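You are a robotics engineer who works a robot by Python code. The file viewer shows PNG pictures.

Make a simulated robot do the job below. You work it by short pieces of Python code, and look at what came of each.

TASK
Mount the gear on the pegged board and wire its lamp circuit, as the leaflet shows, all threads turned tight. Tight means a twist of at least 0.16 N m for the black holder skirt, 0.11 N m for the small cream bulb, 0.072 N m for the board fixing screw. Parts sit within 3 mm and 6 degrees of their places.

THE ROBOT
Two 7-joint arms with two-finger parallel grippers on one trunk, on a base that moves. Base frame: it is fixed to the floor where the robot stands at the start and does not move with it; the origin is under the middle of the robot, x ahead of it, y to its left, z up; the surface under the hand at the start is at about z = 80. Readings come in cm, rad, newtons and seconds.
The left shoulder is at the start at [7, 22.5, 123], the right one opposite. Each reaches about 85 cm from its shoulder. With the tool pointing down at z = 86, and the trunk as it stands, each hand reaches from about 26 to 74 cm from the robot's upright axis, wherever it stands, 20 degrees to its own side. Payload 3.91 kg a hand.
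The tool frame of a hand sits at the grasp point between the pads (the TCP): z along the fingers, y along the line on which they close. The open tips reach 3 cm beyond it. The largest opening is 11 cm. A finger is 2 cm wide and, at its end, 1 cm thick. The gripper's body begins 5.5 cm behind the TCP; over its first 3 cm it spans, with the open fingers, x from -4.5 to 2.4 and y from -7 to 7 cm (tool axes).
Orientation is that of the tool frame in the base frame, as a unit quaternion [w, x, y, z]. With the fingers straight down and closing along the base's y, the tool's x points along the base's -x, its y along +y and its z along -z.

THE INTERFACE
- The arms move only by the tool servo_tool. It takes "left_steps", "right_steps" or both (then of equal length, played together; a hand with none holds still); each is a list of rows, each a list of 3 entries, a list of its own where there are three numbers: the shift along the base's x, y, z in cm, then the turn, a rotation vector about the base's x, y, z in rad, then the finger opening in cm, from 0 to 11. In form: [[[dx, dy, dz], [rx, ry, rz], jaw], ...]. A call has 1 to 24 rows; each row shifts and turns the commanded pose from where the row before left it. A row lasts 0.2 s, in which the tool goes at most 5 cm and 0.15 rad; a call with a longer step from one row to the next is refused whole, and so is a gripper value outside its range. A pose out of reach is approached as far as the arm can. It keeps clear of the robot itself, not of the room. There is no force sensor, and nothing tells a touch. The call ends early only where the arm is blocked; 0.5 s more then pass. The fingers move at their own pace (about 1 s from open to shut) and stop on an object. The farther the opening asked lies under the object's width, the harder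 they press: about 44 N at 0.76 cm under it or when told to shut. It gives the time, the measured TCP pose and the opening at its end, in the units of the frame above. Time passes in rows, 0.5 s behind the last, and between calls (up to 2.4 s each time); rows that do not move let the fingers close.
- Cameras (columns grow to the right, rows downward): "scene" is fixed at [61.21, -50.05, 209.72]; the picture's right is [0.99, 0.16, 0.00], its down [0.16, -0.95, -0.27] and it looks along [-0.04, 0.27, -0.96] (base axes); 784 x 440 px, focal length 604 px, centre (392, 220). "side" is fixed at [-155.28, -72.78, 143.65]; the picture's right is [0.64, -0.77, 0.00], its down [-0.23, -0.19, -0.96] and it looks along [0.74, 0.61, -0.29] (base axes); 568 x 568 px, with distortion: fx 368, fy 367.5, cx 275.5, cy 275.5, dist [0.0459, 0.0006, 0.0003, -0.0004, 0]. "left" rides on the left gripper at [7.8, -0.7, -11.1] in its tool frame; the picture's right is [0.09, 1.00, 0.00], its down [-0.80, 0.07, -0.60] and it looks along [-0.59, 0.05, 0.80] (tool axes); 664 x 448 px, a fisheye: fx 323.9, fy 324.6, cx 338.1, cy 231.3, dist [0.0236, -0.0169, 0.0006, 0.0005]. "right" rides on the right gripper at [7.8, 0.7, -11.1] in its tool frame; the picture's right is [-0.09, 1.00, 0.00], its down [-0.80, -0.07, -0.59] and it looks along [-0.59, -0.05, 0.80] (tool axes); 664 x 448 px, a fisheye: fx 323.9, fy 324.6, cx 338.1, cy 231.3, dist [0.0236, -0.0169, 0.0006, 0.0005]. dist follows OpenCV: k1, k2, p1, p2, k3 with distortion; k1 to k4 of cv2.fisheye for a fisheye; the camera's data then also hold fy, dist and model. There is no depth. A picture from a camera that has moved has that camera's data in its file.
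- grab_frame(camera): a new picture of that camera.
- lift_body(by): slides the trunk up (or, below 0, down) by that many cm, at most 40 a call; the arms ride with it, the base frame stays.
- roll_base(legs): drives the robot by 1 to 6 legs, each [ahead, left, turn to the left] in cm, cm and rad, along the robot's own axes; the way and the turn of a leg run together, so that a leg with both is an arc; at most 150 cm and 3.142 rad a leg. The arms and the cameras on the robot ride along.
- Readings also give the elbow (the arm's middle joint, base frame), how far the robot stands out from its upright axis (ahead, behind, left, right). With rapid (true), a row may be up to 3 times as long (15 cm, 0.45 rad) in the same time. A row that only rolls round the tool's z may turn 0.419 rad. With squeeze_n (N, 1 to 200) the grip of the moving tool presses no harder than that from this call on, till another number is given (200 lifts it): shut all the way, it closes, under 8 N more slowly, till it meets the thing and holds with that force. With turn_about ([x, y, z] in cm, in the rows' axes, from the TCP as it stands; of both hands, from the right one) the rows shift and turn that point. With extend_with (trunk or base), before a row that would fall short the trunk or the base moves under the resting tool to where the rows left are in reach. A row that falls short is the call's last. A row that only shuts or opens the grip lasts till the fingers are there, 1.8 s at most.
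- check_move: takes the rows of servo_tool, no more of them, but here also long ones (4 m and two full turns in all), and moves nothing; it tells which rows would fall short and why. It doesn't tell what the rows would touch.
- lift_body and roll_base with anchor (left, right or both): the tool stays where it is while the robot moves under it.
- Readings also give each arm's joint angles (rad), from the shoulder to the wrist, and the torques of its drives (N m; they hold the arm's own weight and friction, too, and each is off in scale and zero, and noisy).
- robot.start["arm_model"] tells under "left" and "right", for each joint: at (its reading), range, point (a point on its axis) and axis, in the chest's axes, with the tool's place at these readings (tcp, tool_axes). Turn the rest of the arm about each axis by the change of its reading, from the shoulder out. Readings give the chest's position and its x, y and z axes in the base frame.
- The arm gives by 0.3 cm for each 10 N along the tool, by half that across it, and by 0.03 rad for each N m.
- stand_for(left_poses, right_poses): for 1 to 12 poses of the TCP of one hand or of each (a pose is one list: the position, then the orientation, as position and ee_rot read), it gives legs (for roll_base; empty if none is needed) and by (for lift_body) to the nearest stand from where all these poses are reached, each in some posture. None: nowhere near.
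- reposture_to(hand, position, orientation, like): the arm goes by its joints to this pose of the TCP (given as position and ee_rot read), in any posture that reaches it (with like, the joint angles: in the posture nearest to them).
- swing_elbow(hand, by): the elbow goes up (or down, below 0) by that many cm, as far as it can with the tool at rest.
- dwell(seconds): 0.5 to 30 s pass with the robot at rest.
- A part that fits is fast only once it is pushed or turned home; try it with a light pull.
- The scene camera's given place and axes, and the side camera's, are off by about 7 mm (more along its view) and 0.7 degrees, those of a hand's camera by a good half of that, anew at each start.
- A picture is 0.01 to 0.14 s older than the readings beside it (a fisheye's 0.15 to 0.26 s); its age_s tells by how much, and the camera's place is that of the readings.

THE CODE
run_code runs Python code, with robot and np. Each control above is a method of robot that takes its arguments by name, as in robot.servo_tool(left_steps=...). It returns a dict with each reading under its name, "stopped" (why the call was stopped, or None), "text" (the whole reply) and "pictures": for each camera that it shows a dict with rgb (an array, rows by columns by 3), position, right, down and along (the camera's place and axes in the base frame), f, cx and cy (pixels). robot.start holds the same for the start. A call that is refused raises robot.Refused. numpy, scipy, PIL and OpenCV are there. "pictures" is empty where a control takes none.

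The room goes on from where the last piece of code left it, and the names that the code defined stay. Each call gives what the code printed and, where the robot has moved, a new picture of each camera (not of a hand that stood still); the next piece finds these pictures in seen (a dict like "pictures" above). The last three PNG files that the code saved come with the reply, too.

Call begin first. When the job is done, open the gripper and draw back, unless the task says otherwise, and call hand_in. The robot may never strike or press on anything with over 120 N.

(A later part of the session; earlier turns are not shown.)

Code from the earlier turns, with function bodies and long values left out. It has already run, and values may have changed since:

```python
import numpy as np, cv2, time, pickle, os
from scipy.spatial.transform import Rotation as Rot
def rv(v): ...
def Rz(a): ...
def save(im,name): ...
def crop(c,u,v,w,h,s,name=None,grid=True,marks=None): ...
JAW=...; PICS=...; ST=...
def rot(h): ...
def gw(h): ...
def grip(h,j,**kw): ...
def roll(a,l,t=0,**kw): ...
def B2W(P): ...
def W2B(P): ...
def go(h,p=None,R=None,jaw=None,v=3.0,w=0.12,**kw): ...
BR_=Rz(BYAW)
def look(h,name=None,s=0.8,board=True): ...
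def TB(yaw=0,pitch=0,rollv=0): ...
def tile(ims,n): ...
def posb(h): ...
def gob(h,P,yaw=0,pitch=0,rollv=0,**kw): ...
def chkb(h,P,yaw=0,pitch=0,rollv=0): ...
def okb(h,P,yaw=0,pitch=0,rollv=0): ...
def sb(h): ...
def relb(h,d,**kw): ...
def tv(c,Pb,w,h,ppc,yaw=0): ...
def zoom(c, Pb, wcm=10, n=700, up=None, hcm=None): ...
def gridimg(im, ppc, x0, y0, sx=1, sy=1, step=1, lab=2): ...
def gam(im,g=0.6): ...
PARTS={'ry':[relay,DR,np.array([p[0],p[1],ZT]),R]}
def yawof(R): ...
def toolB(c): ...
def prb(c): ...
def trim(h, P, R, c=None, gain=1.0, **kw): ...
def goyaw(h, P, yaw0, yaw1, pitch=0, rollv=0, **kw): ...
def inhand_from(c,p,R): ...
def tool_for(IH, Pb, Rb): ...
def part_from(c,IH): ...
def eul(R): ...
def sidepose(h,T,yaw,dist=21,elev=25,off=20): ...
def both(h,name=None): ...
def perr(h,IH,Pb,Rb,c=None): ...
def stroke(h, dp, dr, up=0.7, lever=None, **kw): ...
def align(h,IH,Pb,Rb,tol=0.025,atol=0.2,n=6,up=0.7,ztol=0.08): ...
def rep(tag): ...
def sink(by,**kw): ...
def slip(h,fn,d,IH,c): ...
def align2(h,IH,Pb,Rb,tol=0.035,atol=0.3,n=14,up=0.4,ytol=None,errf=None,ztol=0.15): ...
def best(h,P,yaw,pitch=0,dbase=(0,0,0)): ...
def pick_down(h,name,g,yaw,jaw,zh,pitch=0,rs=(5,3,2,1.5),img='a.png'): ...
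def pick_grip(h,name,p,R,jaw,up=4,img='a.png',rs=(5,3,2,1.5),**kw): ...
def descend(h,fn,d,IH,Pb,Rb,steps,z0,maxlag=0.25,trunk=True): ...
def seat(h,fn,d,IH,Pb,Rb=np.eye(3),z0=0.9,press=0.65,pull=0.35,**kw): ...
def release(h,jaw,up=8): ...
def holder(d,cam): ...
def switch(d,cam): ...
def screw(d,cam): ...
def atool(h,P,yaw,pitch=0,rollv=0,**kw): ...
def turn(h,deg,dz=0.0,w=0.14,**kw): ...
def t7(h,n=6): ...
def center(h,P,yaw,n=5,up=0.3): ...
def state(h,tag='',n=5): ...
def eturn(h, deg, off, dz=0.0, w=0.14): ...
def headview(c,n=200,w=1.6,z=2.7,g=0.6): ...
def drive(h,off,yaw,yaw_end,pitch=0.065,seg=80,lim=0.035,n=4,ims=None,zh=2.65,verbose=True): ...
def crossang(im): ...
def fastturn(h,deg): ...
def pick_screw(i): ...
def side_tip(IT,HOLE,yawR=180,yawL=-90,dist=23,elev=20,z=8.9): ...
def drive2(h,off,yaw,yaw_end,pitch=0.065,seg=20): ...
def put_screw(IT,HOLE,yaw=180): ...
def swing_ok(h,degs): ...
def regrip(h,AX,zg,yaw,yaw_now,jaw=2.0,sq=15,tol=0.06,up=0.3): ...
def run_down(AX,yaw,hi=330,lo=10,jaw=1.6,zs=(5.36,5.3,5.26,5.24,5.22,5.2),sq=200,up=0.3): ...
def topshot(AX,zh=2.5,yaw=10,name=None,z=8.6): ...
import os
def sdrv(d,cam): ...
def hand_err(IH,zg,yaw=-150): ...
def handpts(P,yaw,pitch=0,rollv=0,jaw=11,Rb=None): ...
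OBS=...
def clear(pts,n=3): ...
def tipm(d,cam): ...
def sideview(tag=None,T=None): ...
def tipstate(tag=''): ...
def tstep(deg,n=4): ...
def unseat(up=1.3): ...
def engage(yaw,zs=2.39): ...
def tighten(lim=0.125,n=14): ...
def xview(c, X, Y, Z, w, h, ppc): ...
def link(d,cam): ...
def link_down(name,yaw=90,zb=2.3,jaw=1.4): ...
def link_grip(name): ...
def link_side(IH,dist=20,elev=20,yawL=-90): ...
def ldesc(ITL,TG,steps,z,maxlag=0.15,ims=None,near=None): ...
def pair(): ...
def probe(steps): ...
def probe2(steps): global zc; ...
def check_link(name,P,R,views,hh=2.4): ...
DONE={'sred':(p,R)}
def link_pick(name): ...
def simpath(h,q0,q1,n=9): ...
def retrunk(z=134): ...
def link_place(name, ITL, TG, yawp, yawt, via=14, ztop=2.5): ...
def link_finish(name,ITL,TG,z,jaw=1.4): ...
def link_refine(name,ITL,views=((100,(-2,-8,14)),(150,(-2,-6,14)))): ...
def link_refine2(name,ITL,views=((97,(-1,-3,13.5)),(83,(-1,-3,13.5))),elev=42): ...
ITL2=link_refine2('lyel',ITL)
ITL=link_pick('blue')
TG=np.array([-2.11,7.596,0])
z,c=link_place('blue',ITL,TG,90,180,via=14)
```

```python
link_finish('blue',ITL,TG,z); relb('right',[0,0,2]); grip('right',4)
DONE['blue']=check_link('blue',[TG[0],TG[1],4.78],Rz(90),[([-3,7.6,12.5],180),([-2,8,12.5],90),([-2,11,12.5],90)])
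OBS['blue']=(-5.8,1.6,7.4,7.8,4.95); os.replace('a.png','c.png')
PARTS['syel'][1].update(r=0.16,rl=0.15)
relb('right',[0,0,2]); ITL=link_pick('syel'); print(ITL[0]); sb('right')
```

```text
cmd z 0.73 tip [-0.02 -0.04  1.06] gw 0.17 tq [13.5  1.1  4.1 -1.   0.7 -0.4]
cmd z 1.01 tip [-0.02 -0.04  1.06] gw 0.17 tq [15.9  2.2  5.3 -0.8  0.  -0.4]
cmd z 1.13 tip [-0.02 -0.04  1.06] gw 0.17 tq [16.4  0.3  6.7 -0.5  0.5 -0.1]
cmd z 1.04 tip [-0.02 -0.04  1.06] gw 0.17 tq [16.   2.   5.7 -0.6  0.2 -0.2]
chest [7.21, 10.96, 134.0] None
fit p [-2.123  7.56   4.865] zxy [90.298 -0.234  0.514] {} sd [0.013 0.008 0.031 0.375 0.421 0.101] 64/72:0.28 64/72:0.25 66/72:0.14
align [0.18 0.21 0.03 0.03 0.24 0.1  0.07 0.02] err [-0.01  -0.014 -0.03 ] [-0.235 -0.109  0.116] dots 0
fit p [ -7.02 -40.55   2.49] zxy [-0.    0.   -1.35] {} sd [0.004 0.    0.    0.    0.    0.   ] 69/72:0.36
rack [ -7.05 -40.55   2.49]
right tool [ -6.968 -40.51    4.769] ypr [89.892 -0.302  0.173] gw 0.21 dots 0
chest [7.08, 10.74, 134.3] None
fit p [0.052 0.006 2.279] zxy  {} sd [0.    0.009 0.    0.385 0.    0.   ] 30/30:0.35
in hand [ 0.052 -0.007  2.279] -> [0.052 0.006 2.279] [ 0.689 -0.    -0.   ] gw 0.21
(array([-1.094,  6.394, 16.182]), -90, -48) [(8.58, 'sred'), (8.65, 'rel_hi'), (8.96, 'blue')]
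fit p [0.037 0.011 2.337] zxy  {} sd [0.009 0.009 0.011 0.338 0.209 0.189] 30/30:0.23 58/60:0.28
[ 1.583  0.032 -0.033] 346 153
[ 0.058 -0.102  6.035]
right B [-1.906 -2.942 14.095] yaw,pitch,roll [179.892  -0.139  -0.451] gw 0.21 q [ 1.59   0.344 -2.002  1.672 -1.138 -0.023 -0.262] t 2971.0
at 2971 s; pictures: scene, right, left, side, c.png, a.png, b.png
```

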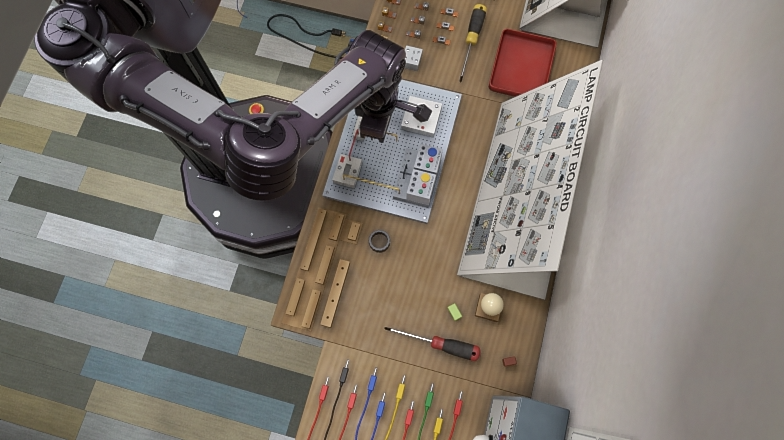

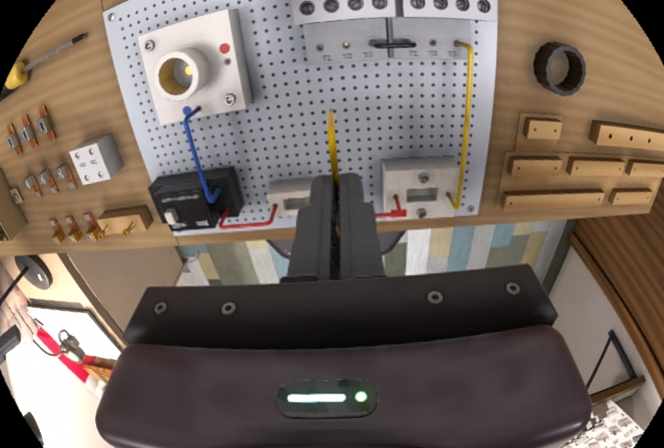

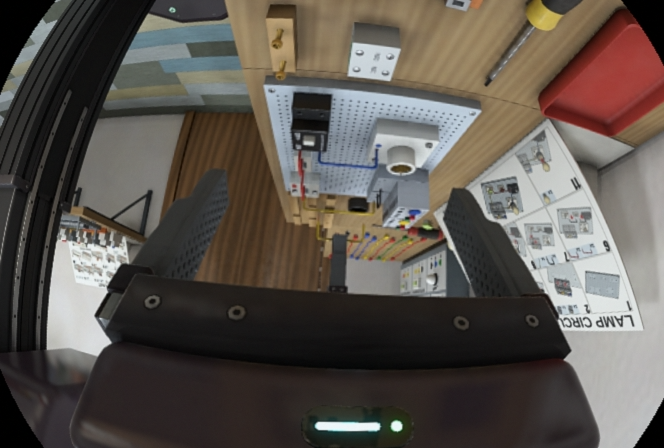

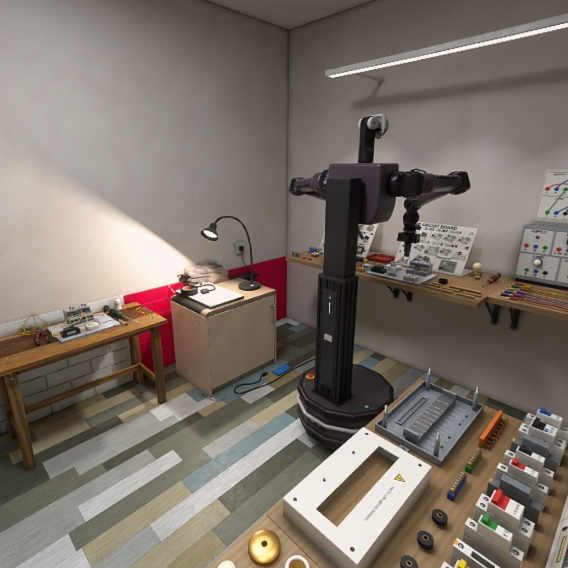

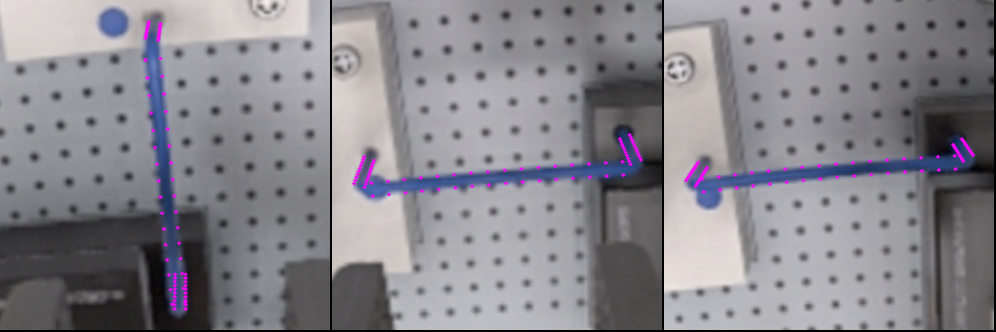

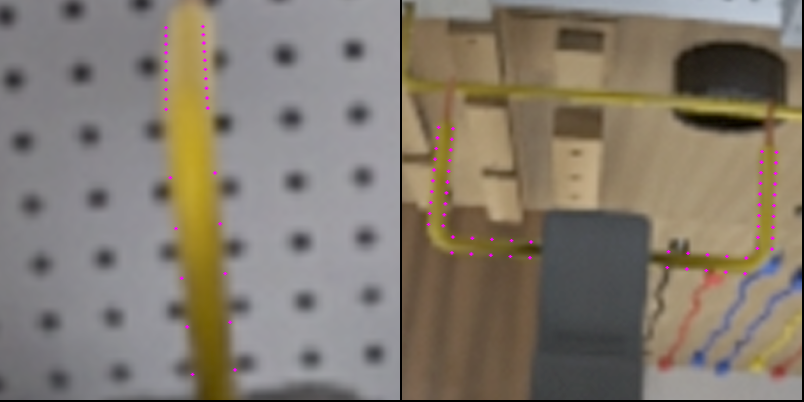

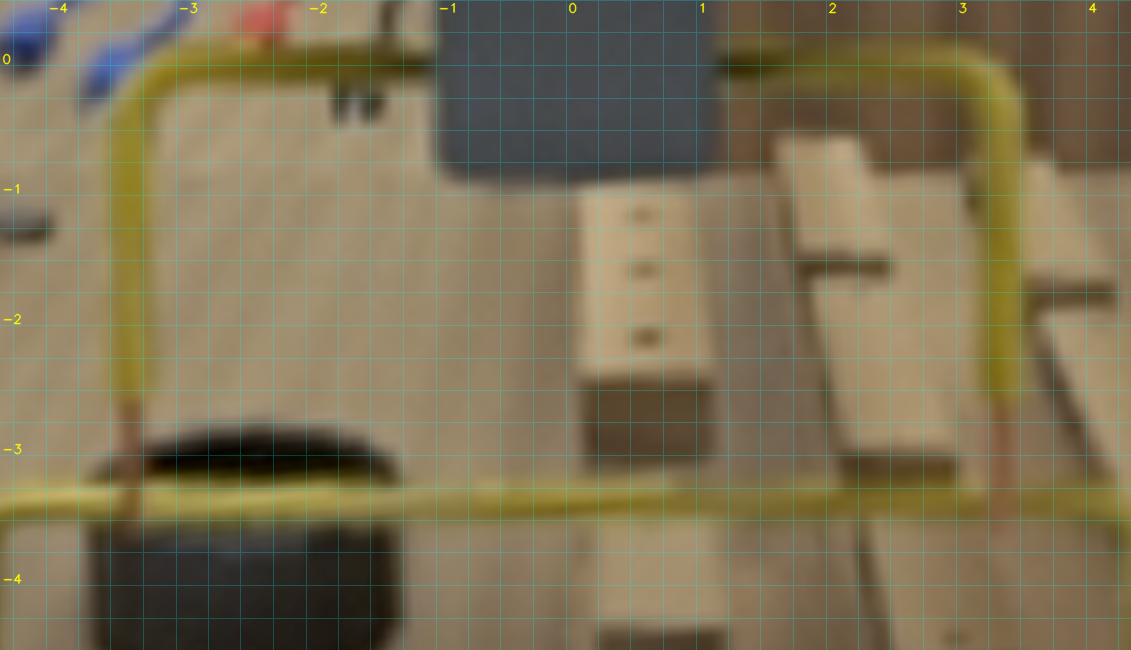

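```python
ITL2=link_refine2('syel',ITL,views=((97,(-1,-3,14)),(83,(-1,-3,14)))); print(ITL2[0])
```

```text
(array([-0.412,  5.072, 20.927]), -90, -26) [(11.97, 'rel_hi'), (13.01, 'sred'), (13.25, 'blue')]
(array([-0.25 ,  5.25 , 21.071]), -90, -26) [(12.18, 'rel_hi'), (13.16, 'sred'), (13.36, 'blue')]
fit p [ 0.037 -0.002  2.337] zxy  {} sd [0.    0.008 0.    0.341 0.    0.106] 30/30:0.23 29/30:0.25
[ 1.169  0.336 -0.086] [236, 219]
[ 0.058 -0.078  6.036]
at 2985 s; pictures: scene, right, left, side, a.png, b.png
```

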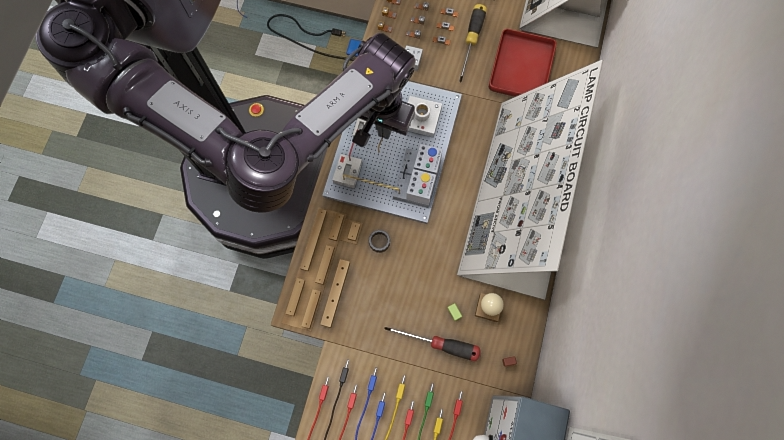

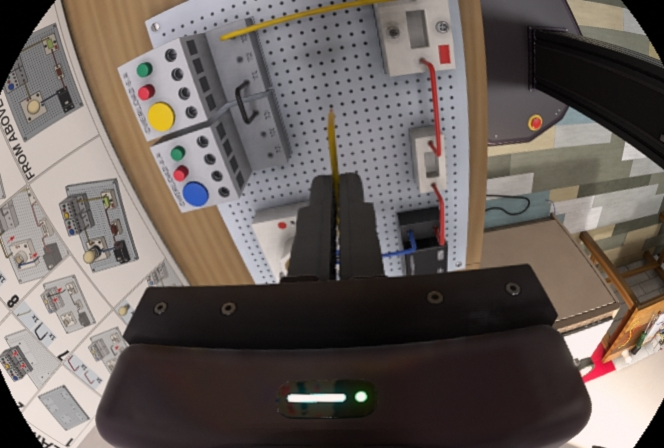

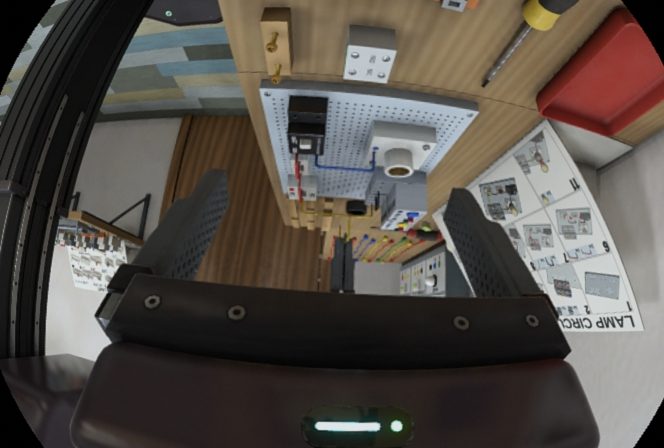

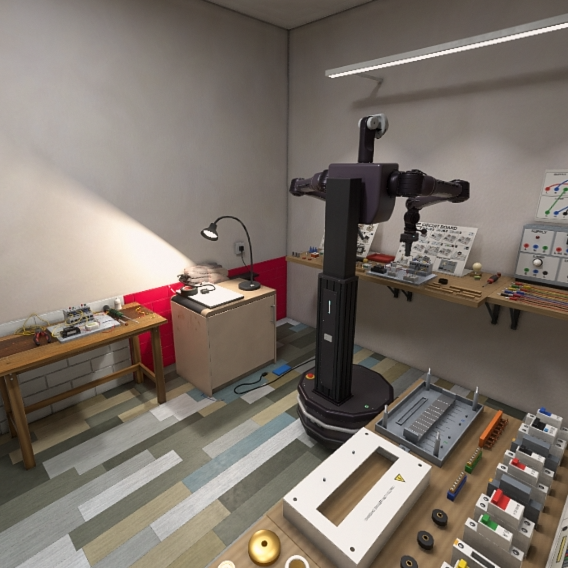

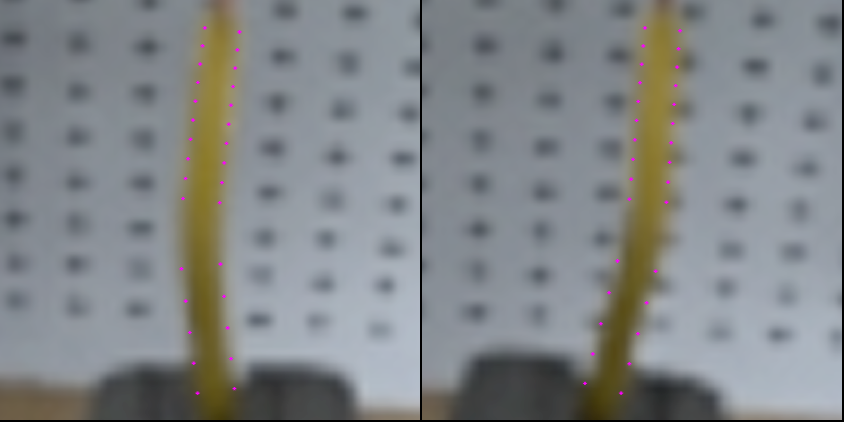

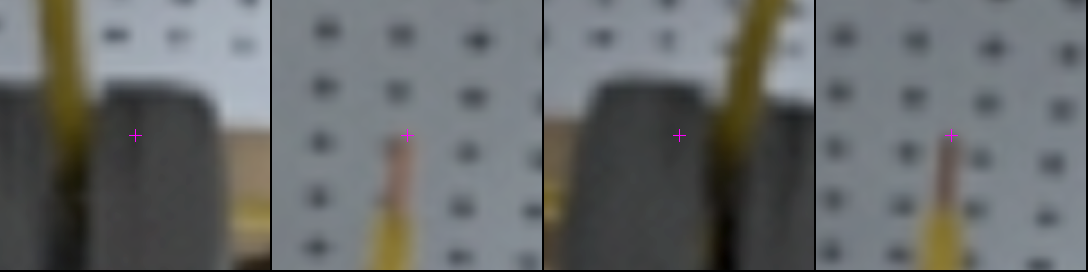

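```python
ITL=(np.array([ITL2[0][0],-0.06,ITL2[0][2]]),ITL2[1])
gob('right',[0,1,14.5],90)
TG=np.array([4.492,1.143,0]); z,c=link_place('syel',ITL,TG,-0.2,90,via=14.5)
```

```text
tool [4.555 1.166 9.336] [89.718 -0.335  1.17 ] [(1.35, 'rel_hi'), (2.44, 'rel_lo'), (2.57, 'holder')]
align [0.16 0.04 0.02] err [0.005 0.024 0.126] [ 0.043  0.19  -0.101] dots 274
cmd z 2.15 tip [-0.    0.    2.17] gw 0.21 tq [17.5  1.   5.6  0.1 -0.1  0. ]
cmd z 1.85 tip [ 0.02 -0.04  1.81] gw 0.21 tq [17.8  1.3  5.6 -0.1 -0.   0.1]
cmd z 1.55 tip [-0.01 -0.03  1.54] gw 0.21 tq [17.7  1.   5.6  0.2 -0.   0. ]
cmd z 1.30 tip [ 0.04 -0.04  1.27] gw 0.21 tq [17.6  1.2  5.5 -0.4 -0.1  0.1]
cmd z 1.18 tip [-0.03  0.02  1.17] gw 0.21 tq [18.   1.2  5.5 -0.2 -0.   0. ]
cmd z 1.08 tip [ 0.03 -0.01  1.09] gw 0.21 tq [17.6  0.8  5.7 -0.1 -0.   0. ]
cmd z 0.98 tip [-0.02 -0.05  1.01] gw 0.21 tq [17.8  1.1  5.8 -0.2 -0.   0. ]
at 3002 s; pictures: scene, right, left, side
```

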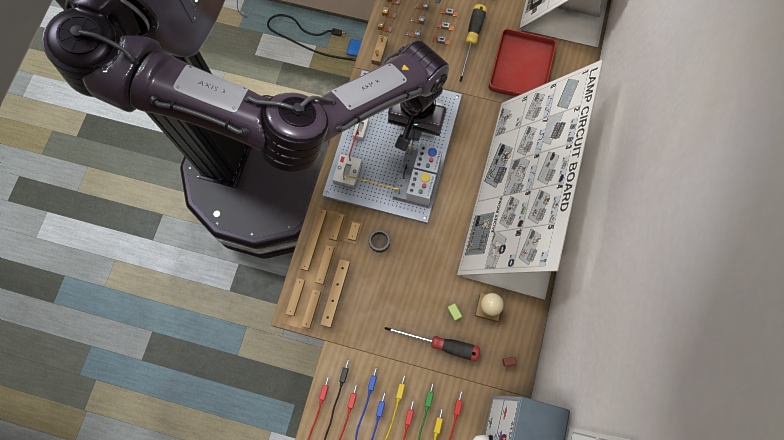

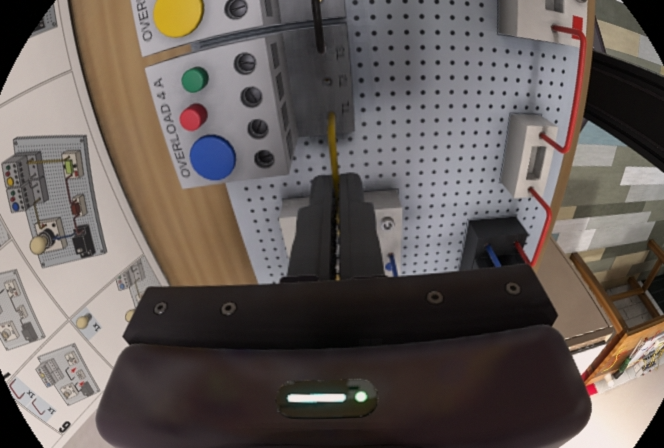

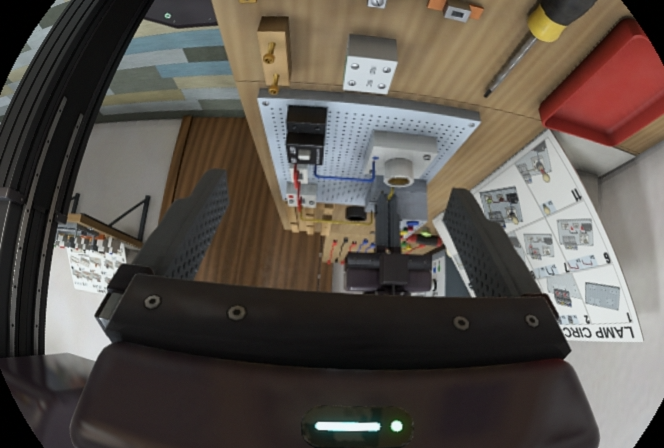

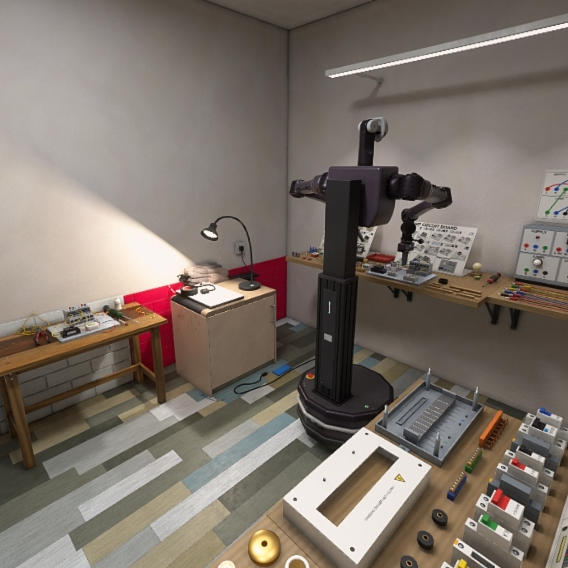

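```python
z,c=ldesc(ITL,TG,[0.08,0.1,0.12],z,maxlag=9); print(eul(part_from(c,ITL)[1]))
```

```text
cmd z 0.90 tip [-0.02  0.02  1.05] gw 0.21 tq [17.   0.9  5.  -0.8  0.2 -0.1]
cmd z 0.80 tip [-0.02  0.02  1.04] gw 0.21 tq [15.4  1.2  4.2 -0.6  0.3 -0.2]
cmd z 0.68 tip [-0.02  0.02  1.04] gw 0.21 tq [14.4  1.3  3.7 -0.7  0.5 -0.2]
[-0.091 -0.156 -0.026]
at 3005 s; pictures: scene, left, side
```

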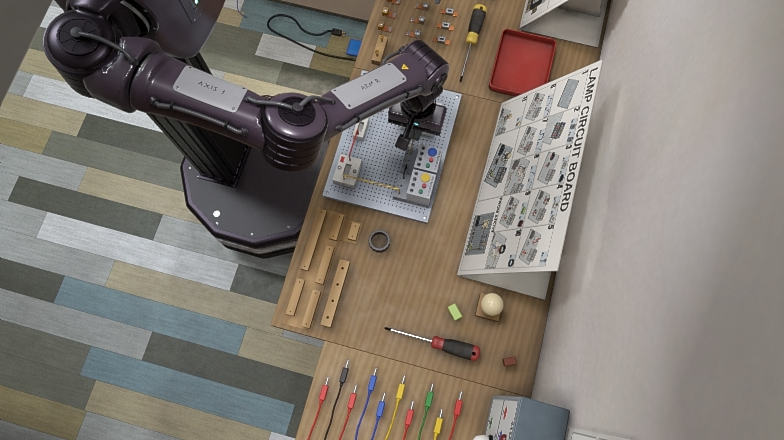

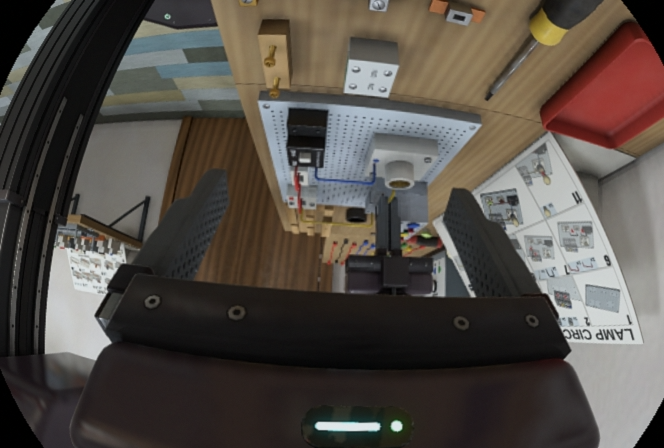

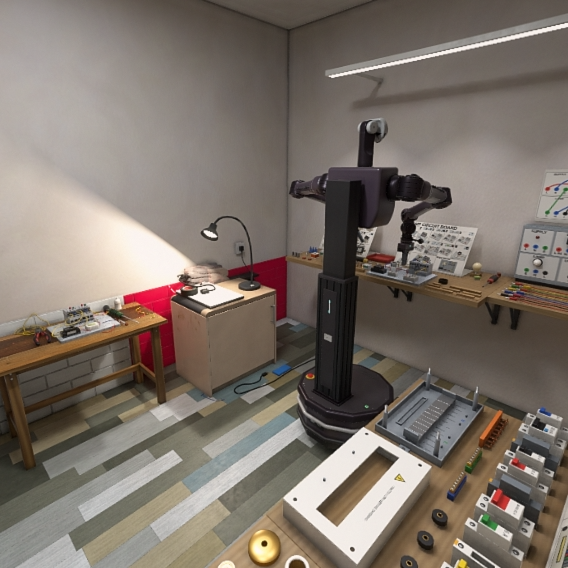

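```python
link_finish('syel',ITL,TG,z,jaw=1.0); relb('right',[0,0,2]); grip('right',4)
DONE['syel']=check_link('syel',[TG[0],TG[1],4.78],np.eye(3),[([3,3,12.5],90),([6,1,12.5],15),([1,1,12.5],180)])
OBS['syel']=(4.3,4.7,-2.4,4.7,4.95)
```

```text
cmd z 0.71 tip [-0.02  0.02  1.04] gw 0.21 tq [14.7  1.4  3.8 -0.8  0.5 -0.2]
cmd z 0.99 tip [-0.02  0.02  1.05] gw 0.21 tq [17.4  1.9  5.3 -0.4  0.2 -0.2]
cmd z 1.11 tip [-0.02  0.02  1.05] gw 0.21 tq [18.6  2.1  5.7 -1.2  0.1 -0.4]
cmd z 1.02 tip [-0.02  0.02  1.05] gw 0.21 tq [19.2  1.8  5.8 -1.1  0.1 -0.5]
chest [7.2, 10.87, 133.91] None
fit p [4.475 1.142 4.81 ] zxy [-0.355  0.054  0.06 ] {} sd [0.003 0.01  0.014 0.349 0.308 0.084] 69/72:0.22 70/72:0.20 70/72:0.19
at 3024 s; pictures: scene, right, left, side, a.png
```

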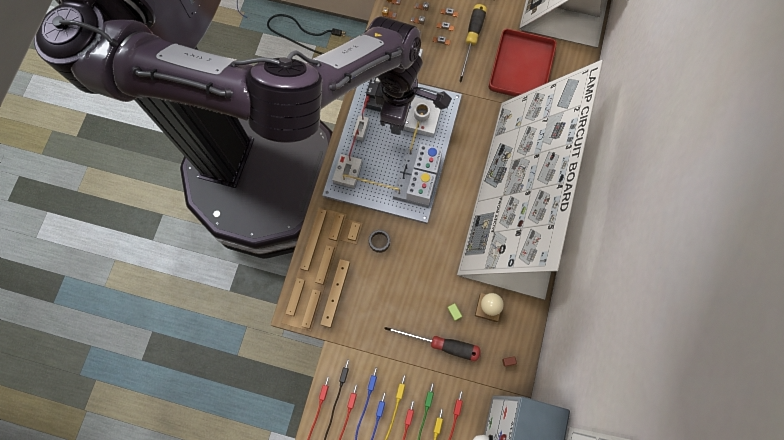

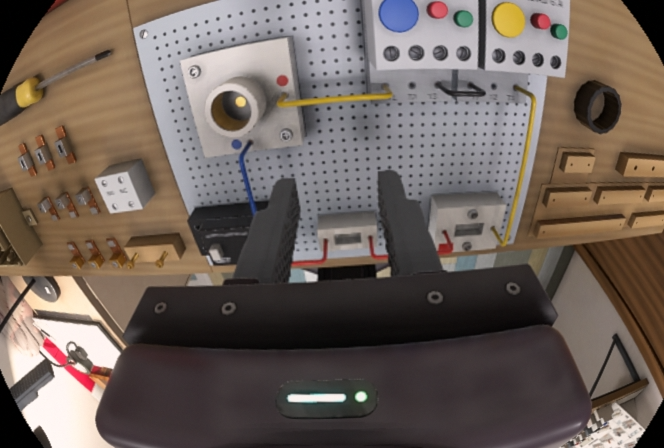

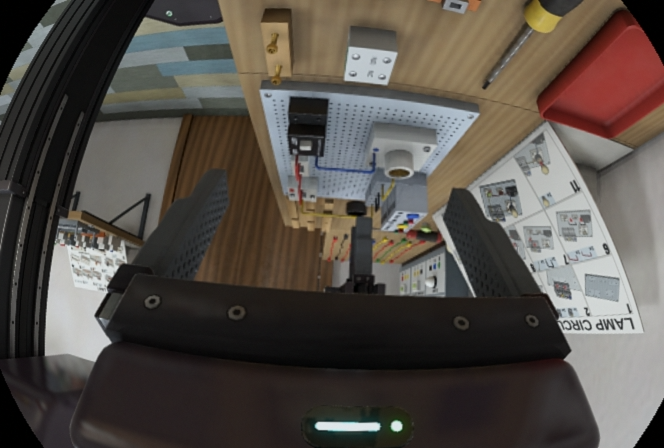

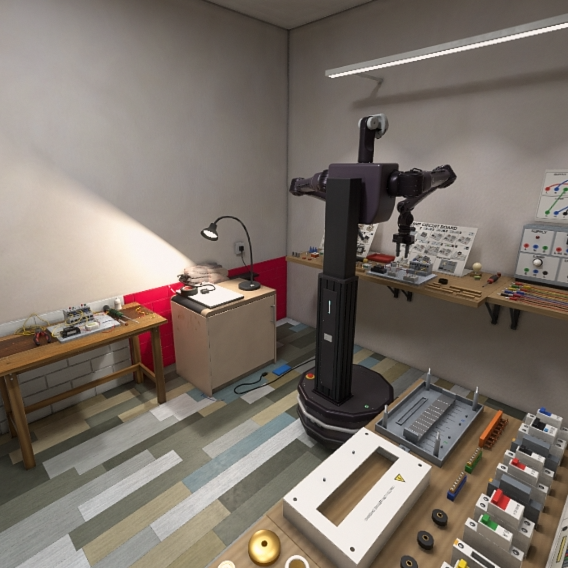

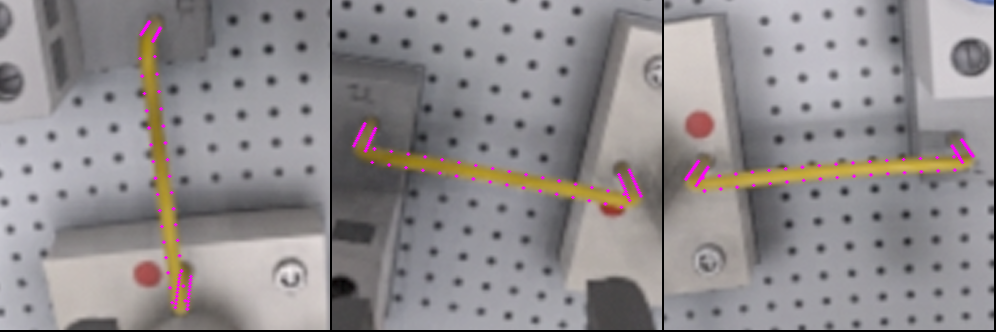

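```python
def lz(k,u,v,w,h,s): return crop(PICS[k],u,v,w,h,s,grid=False)[::-1,::-1]
save(np.vstack([np.hstack([lz('l910',385,110,150,150,4.3),lz('l910',252,105,150,150,4.3)]),np.hstack([lz('l11',150,85,200,150,4.3),lz('l11',340,85,100,150,4.3)])]),'a.png')
save(tile([PICS[k]['rgb'][::-1,::-1] for k in ('l12','l13')],2),'b.png')
```

```text
at 3024 s; pictures: a.png, b.png
```

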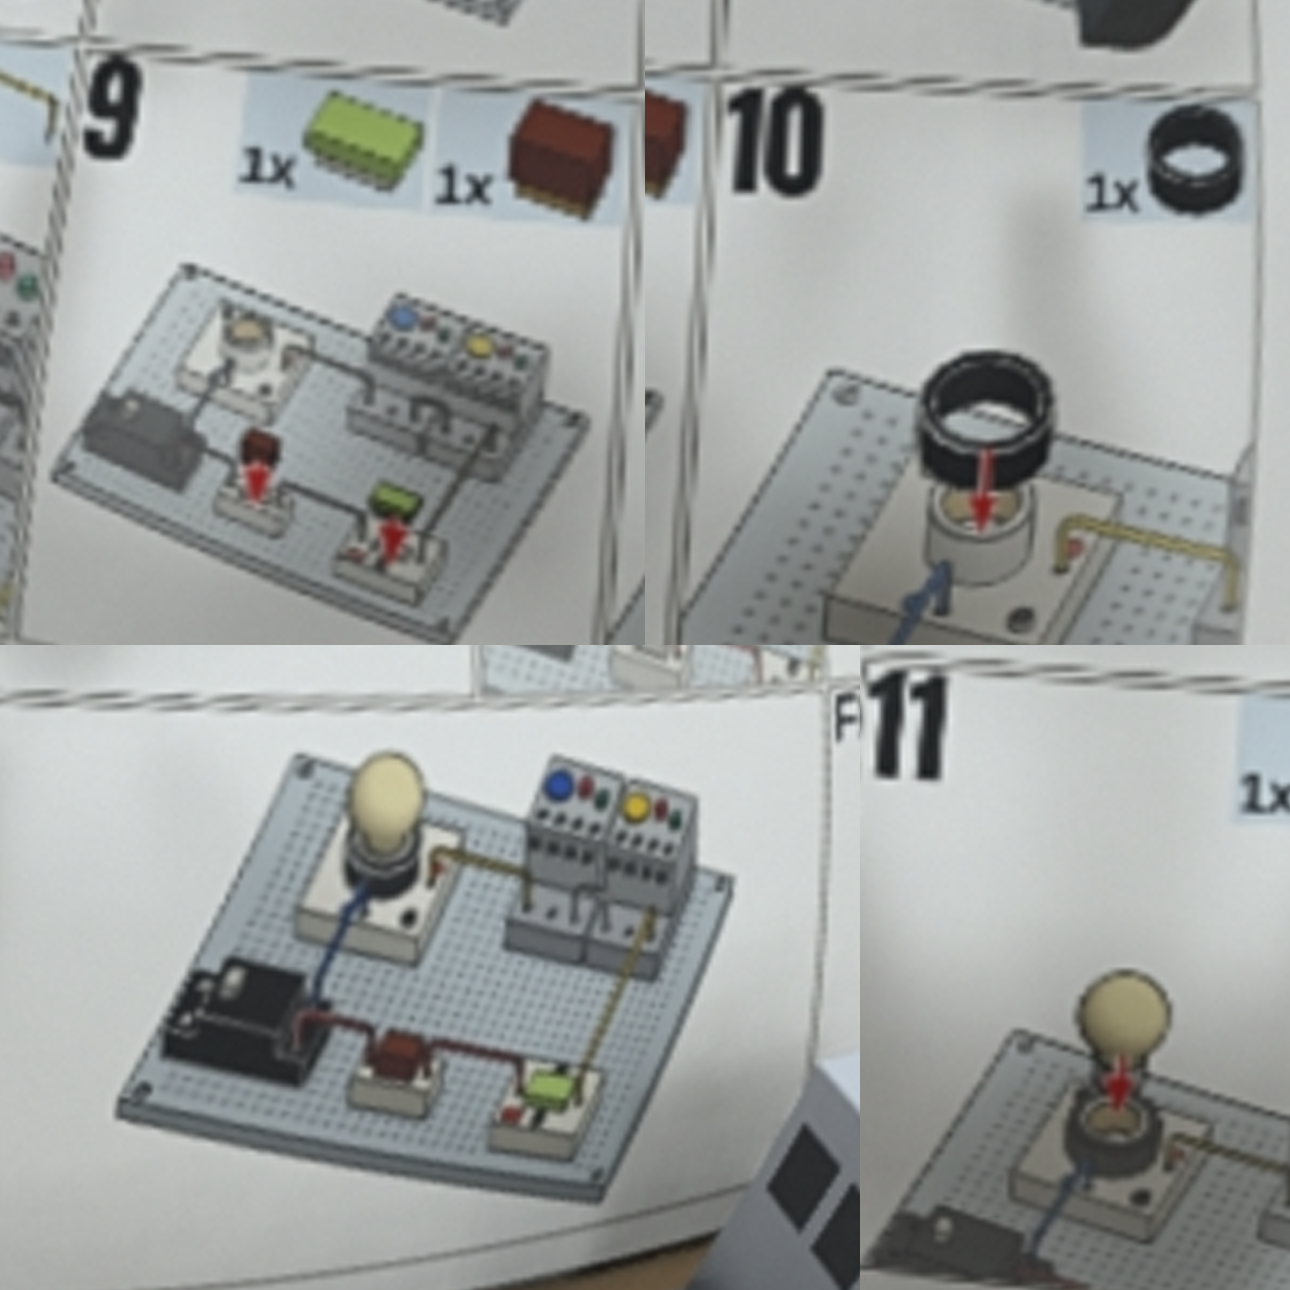

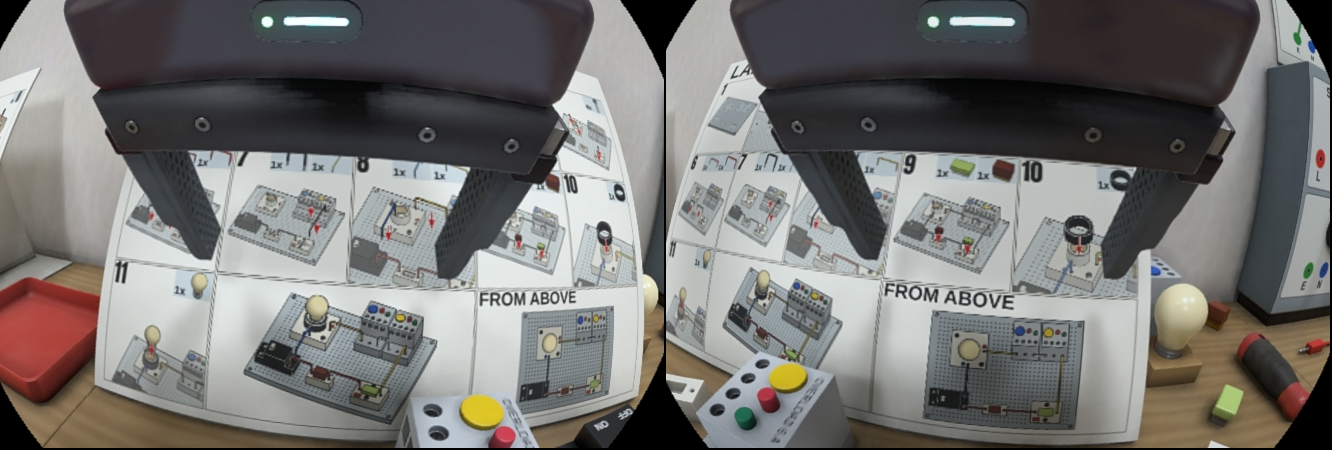

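```python
gob('right',[-2,-15,20],180,jaw=6); gob('left',[-13,36,24],-90,-40)
bp=W2B(np.r_[ST['robot x, y, heading'][:2],0]); print(bp)
roll(-33-bp[0],-15-bp[1]); sb('right'); sb('left'); print(W2B(np.r_[ST['robot x, y, heading'][:2],0]))
OBS.update({'wall':(41.1,60,-90,60,100),'panel':(31,42,-90,-48.4,25),'sdrv':(9,29.6,-42.1,-38.7,1.95),'rocker':(21,24.6,-34.8,-31.2,0.8),'fuse':(33.8,36.8,-41.7,-38.7,1.3)})
def clear(pts,n=3,skip=()):
    out=[]
    for k,(x0,x1,y0,y1,z) in OBS.items():
        if k in skip: continue
        d=np.c_[np.maximum(x0-pts[:,0],pts[:,0]-x1),np.maximum(y0-pts[:,1],pts[:,1]-y1),pts[:,2]-z]
        dd=np.linalg.norm(np.maximum(d,0),axis=1)+np.minimum(d.max(1),0); out.append((round(float(dd.min()),2),k))
    nrm=np.array([-26.5,0,15.1]); nrm/=np.linalg.norm(nrm)
    d=np.c_[(pts-[21.2,0,-1.2])@nrm,np.maximum(-25.4-pts[:,1],pts[:,1]-16.7),pts[:,2]-25.3]
    dd=np.linalg.norm(np.maximum(d,0),axis=1)+np.minimum(d.max(1),0); out.append((round(float(dd.min()),2),'leaflet'))
    return sorted(out)[:n]
poses=[([20,-36,8],20,0),([22,-36,8],90,0),([20,-36,9],170,0),([17,-35,7],15,-35),([22,-38,8],60,-35),([30,-39.5,11],15,-10),([27,-40,10.5],10,-30),([33,-39,11.5],90,0)]
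RS=[]
for i,(P,yw,pt) in enumerate(poses):
    cl=clear(handpts(P,yw,pt,jaw=6)); print(i,cl[:2],chkb('right',P,yw,pt)[:50])
```

```text
[-46.095   3.765 -81.395]
base [17.56, -10.06, -0.116] stopped None
right B [ 11.163 -34.334  19.985] yaw,pitch,roll [-179.993   -0.12    -0.108] gw 5.98 q [ 1.923  0.654 -2.232  1.904 -1.068  0.124 -0.391] t 3030.8
left B [-0.298 16.609 24.025] yaw,pitch,roll [-89.77  -40.163  -0.191] gw 10.98 q [ 0.998  1.761 -1.312  2.051 -1.007  0.614  0.384] t 3030.8
[-33.052 -16.055 -81.395]
0 [(3.2, 'sdrv'), (4.48, 'rocker')] every row is in reach
1 [(2.15, 'bulb'), (3.62, 'sdrv')] every row is in reach
2 [(4.2, 'sdrv'), (4.81, 'bulb')] every row is in reach
3 [(2.14, 'sdrv'), (4.97, 'rocker')] every row is in reach
4 [(3.14, 'sdrv'), (4.53, 'bulb')] every row is in reach
5 [(2.9, 'bulb'), (3.36, 'panel')] every row is in reach
6 [(3.16, 'bulb'), (4.7, 'panel')] every row is in reach
7 [(-1.1, 'panel'), (2.6, 'wall')] every row is in reach
at 3031 s; pictures: scene, right, left, side
```

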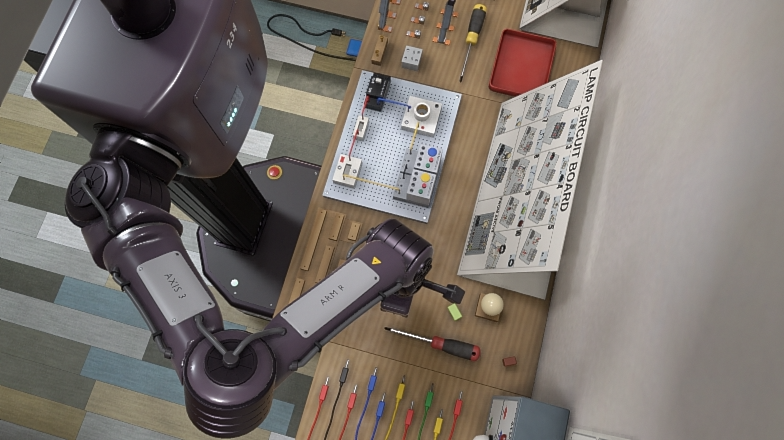

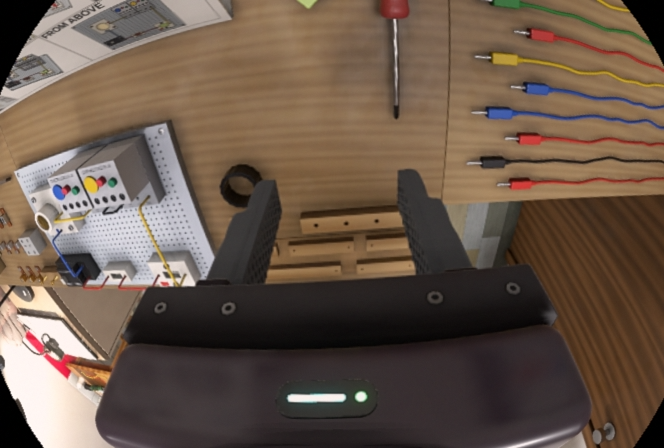

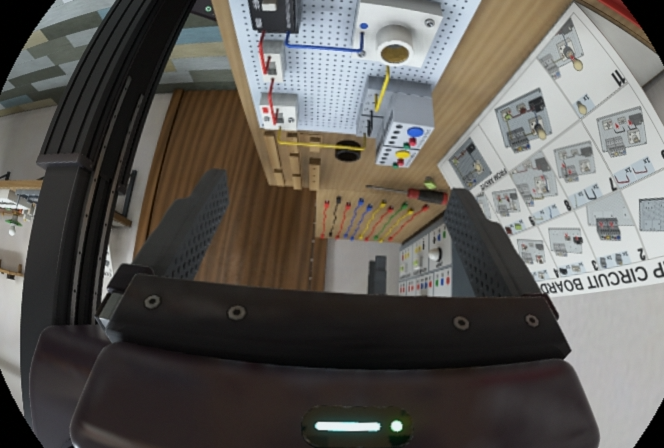

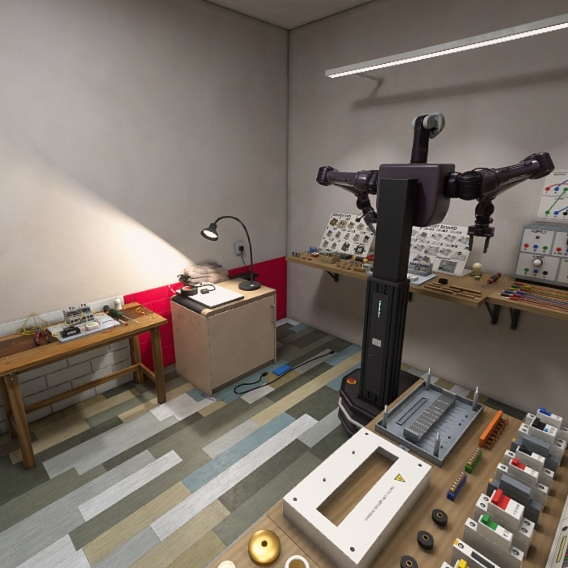

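```python
def pathclear(P0,R0,P1,R1,jaw,skip=(),extra=None):
    dr=Rot.from_matrix(R1@R0.T).as_rotvec(); n=int(max(2,np.linalg.norm(P1-P0)/1.5,np.linalg.norm(dr)/0.12))+1; best=(99,'')
    for t in np.linspace(0,1,n):
        R=rv(dr*t)@R0; P=P0+(P1-P0)*t; pts=handpts(P,0,jaw=jaw,Rb=R)
        if extra is not None: pts=np.vstack([pts,P+extra@R.T])
        c=clear(pts,1,skip)[0]; best=min(best,c)
    return best
def gos(h,P,yaw,pitch=0,rollv=0,jaw=None,mg=1.2,skip=(),zv=15,v=2.5,extra=None):
    P=np.array(P,float); R1=BR_.T@TB(yaw,pitch,rollv); P0=posb(h); R0=BR_.T@rot(h); j=max(gw(h) if JAW[h]==0 else JAW[h],jaw or 0)
    if not okb(h,P,yaw,pitch,rollv): return False
    ways=[[(P,R1)],[(np.r_[P0[:2],max(zv,P0[2])],R0),(np.r_[P[:2],max(zv,P[2])],R1),(P,R1)]]
    for w in ways:
        a=(P0,R0); cl=(99,'')
        for b in w: cl=min(cl,pathclear(a[0],a[1],b[0],b[1],j,skip,extra)); a=b
        if cl[0]>=mg:
            for b in w:
                if np.linalg.norm(b[0]-posb(h))>0.15 or b is w[-1] or np.abs(b[1]-BR_.T@rot(h)).max()>0.02: go(h,B2W(b[0]),BR_@b[1],jaw=jaw,v=v)
            return True
    print('no clear way',P,yaw,cl); return False
RS=[]
for i in (2,1,4,0,3,5,6):
    P,yw,pt=poses[i]
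    if gos('right',P,yw,pt): RS.append(look('right','rk%d'%i))
save(tile([c['rgb'] for c in RS[:4]],2),'a.png'); save(tile([c['rgb'] for c in RS[4:]],2),'b.png')
```

```text
at 3052 s; pictures: scene, right, side, a.png, b.png
```

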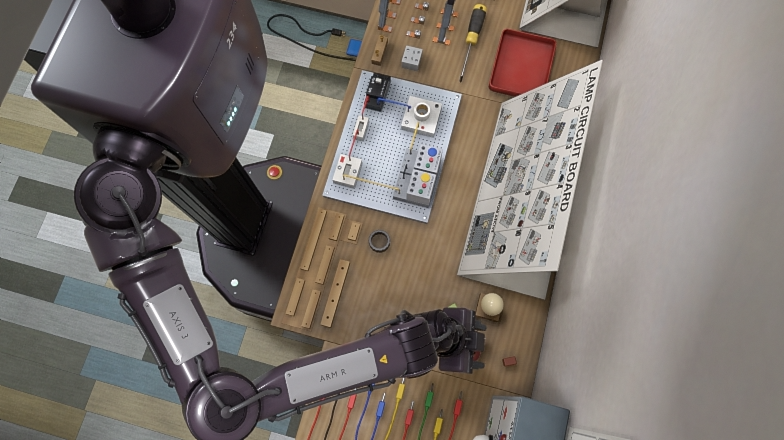

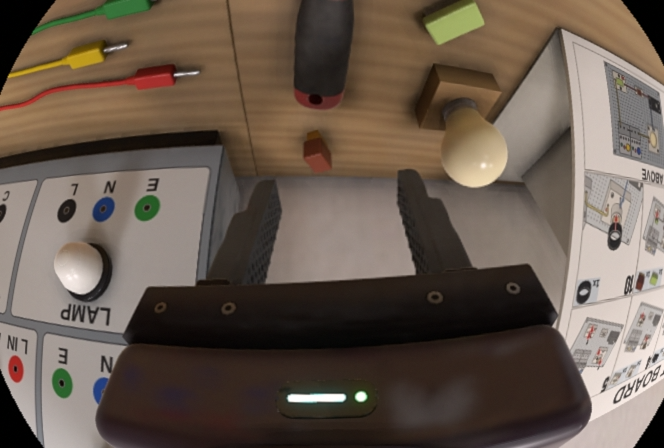

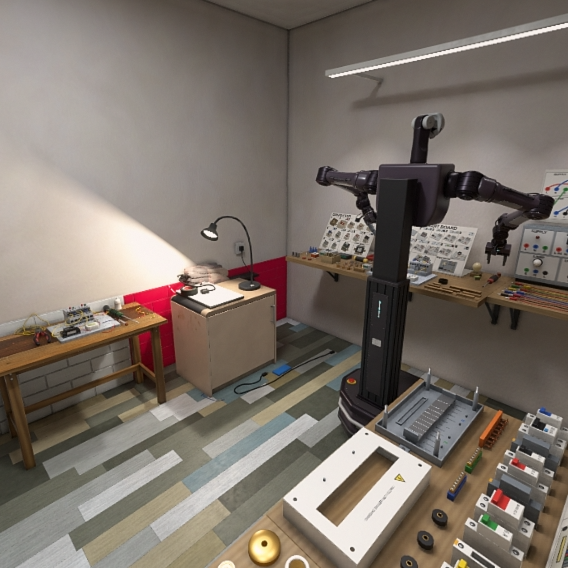

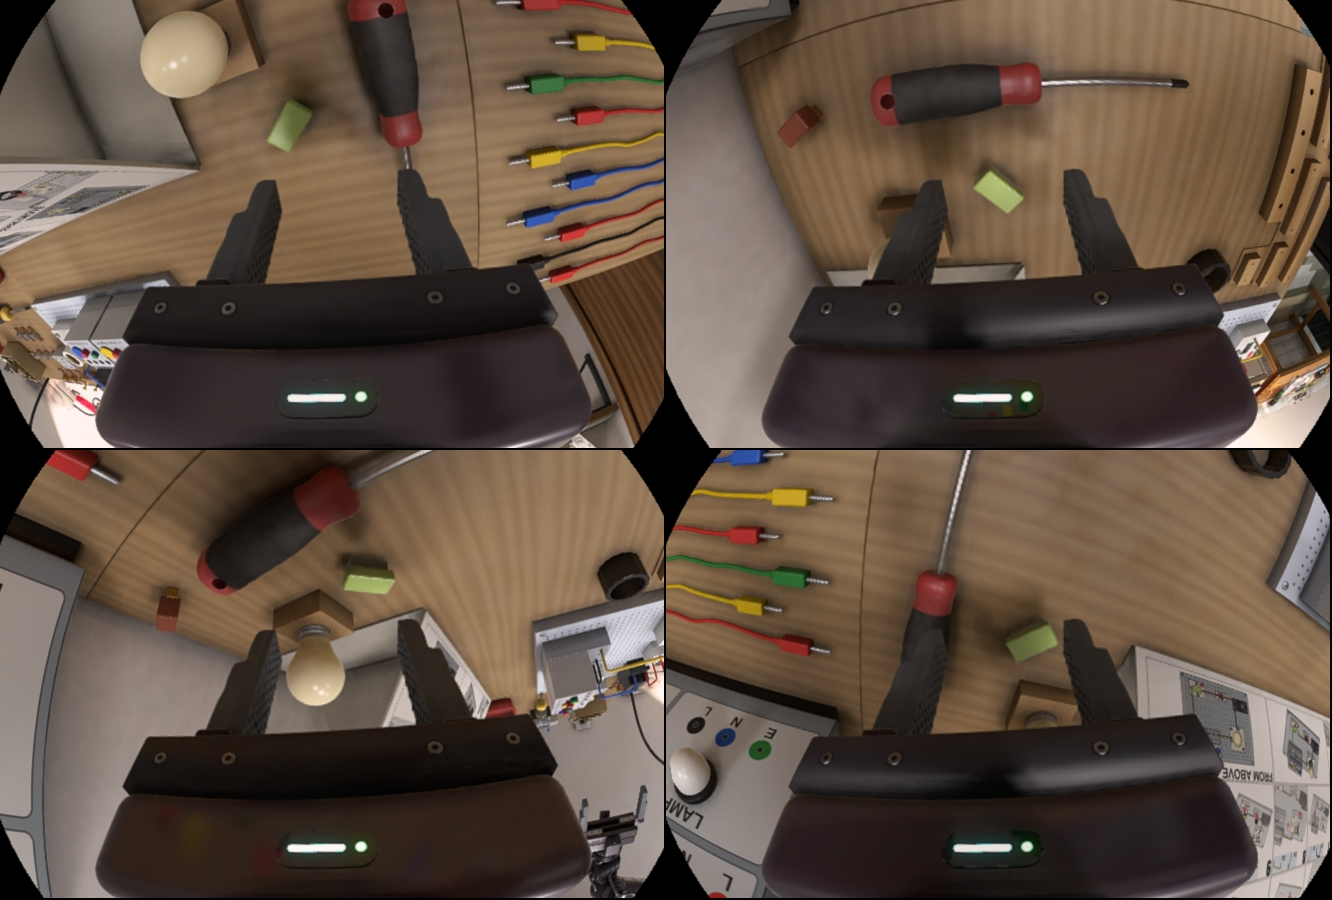

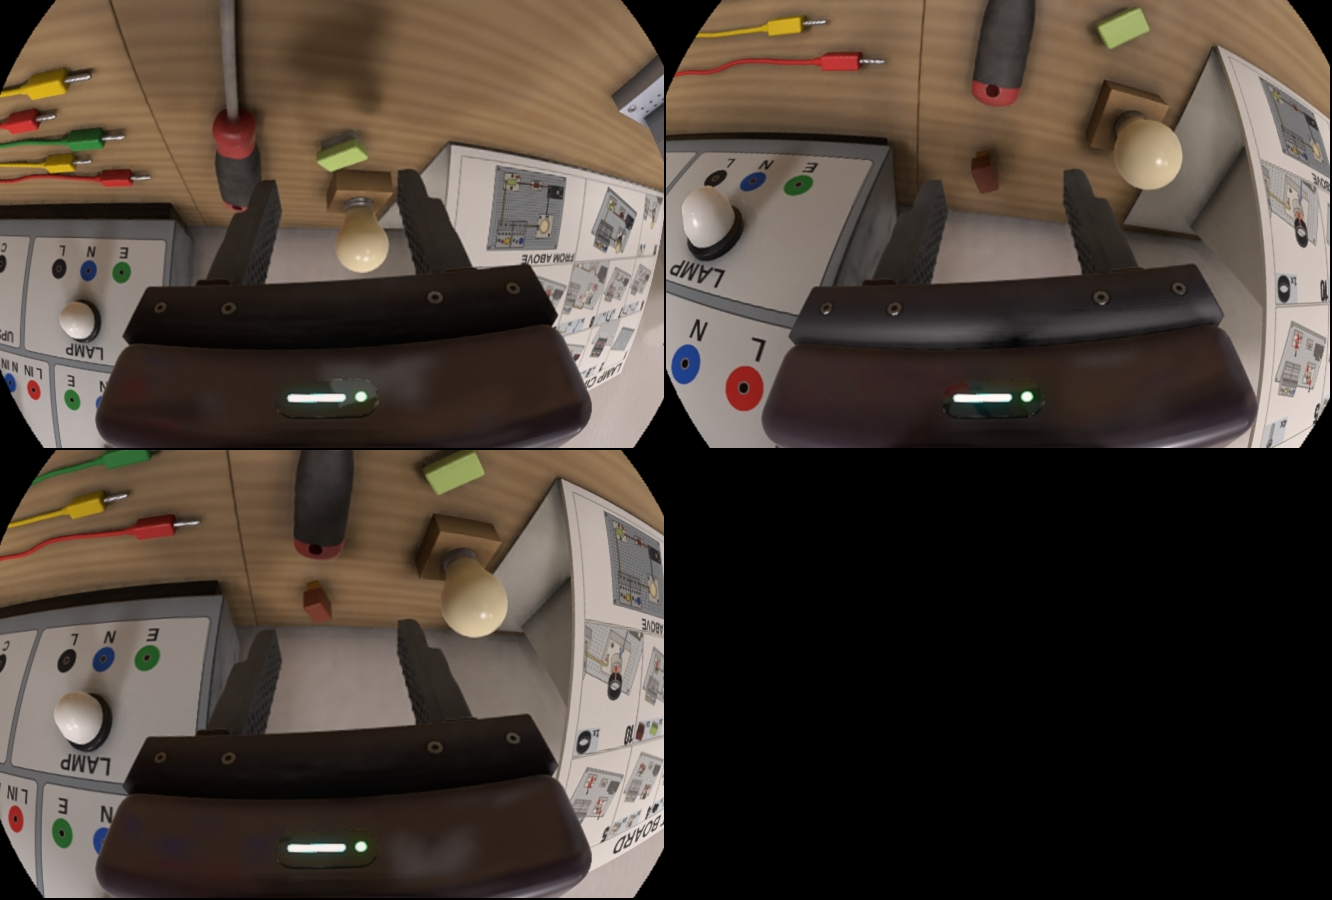

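```python
ims=[gam(zoom(PICS[k],[22.8,-33,-0.2],5,320),0.75) for k in ('rk1','rk2','rk4','rk3')]
ims+=[gam(zoom(PICS[k],[35.3,-40.2,0.2],5,320),0.6) for k in ('rk1','rk4','rk5','rk6')]
save(tile(ims,4),'a.png')
ims=[gridimg(gam(tv(PICS[k],[22.8,-33,0.7],5,5,64),0.75),64,-33,22.8,-1,-1,0.5,1) for k in ('rk1','rk2','rk0','rk5')]
ims+=[gridimg(gam(tv(PICS[k],[35.3,-40.2,1.2],5,5,64),0.6),64,-40.2,35.3,-1,-1,0.5,1) for k in ('rk1','rk4','rk5','rk6')]
save(tile(ims,4),'b.png')
```

```text
at 3052 s; pictures: a.png, b.png
```

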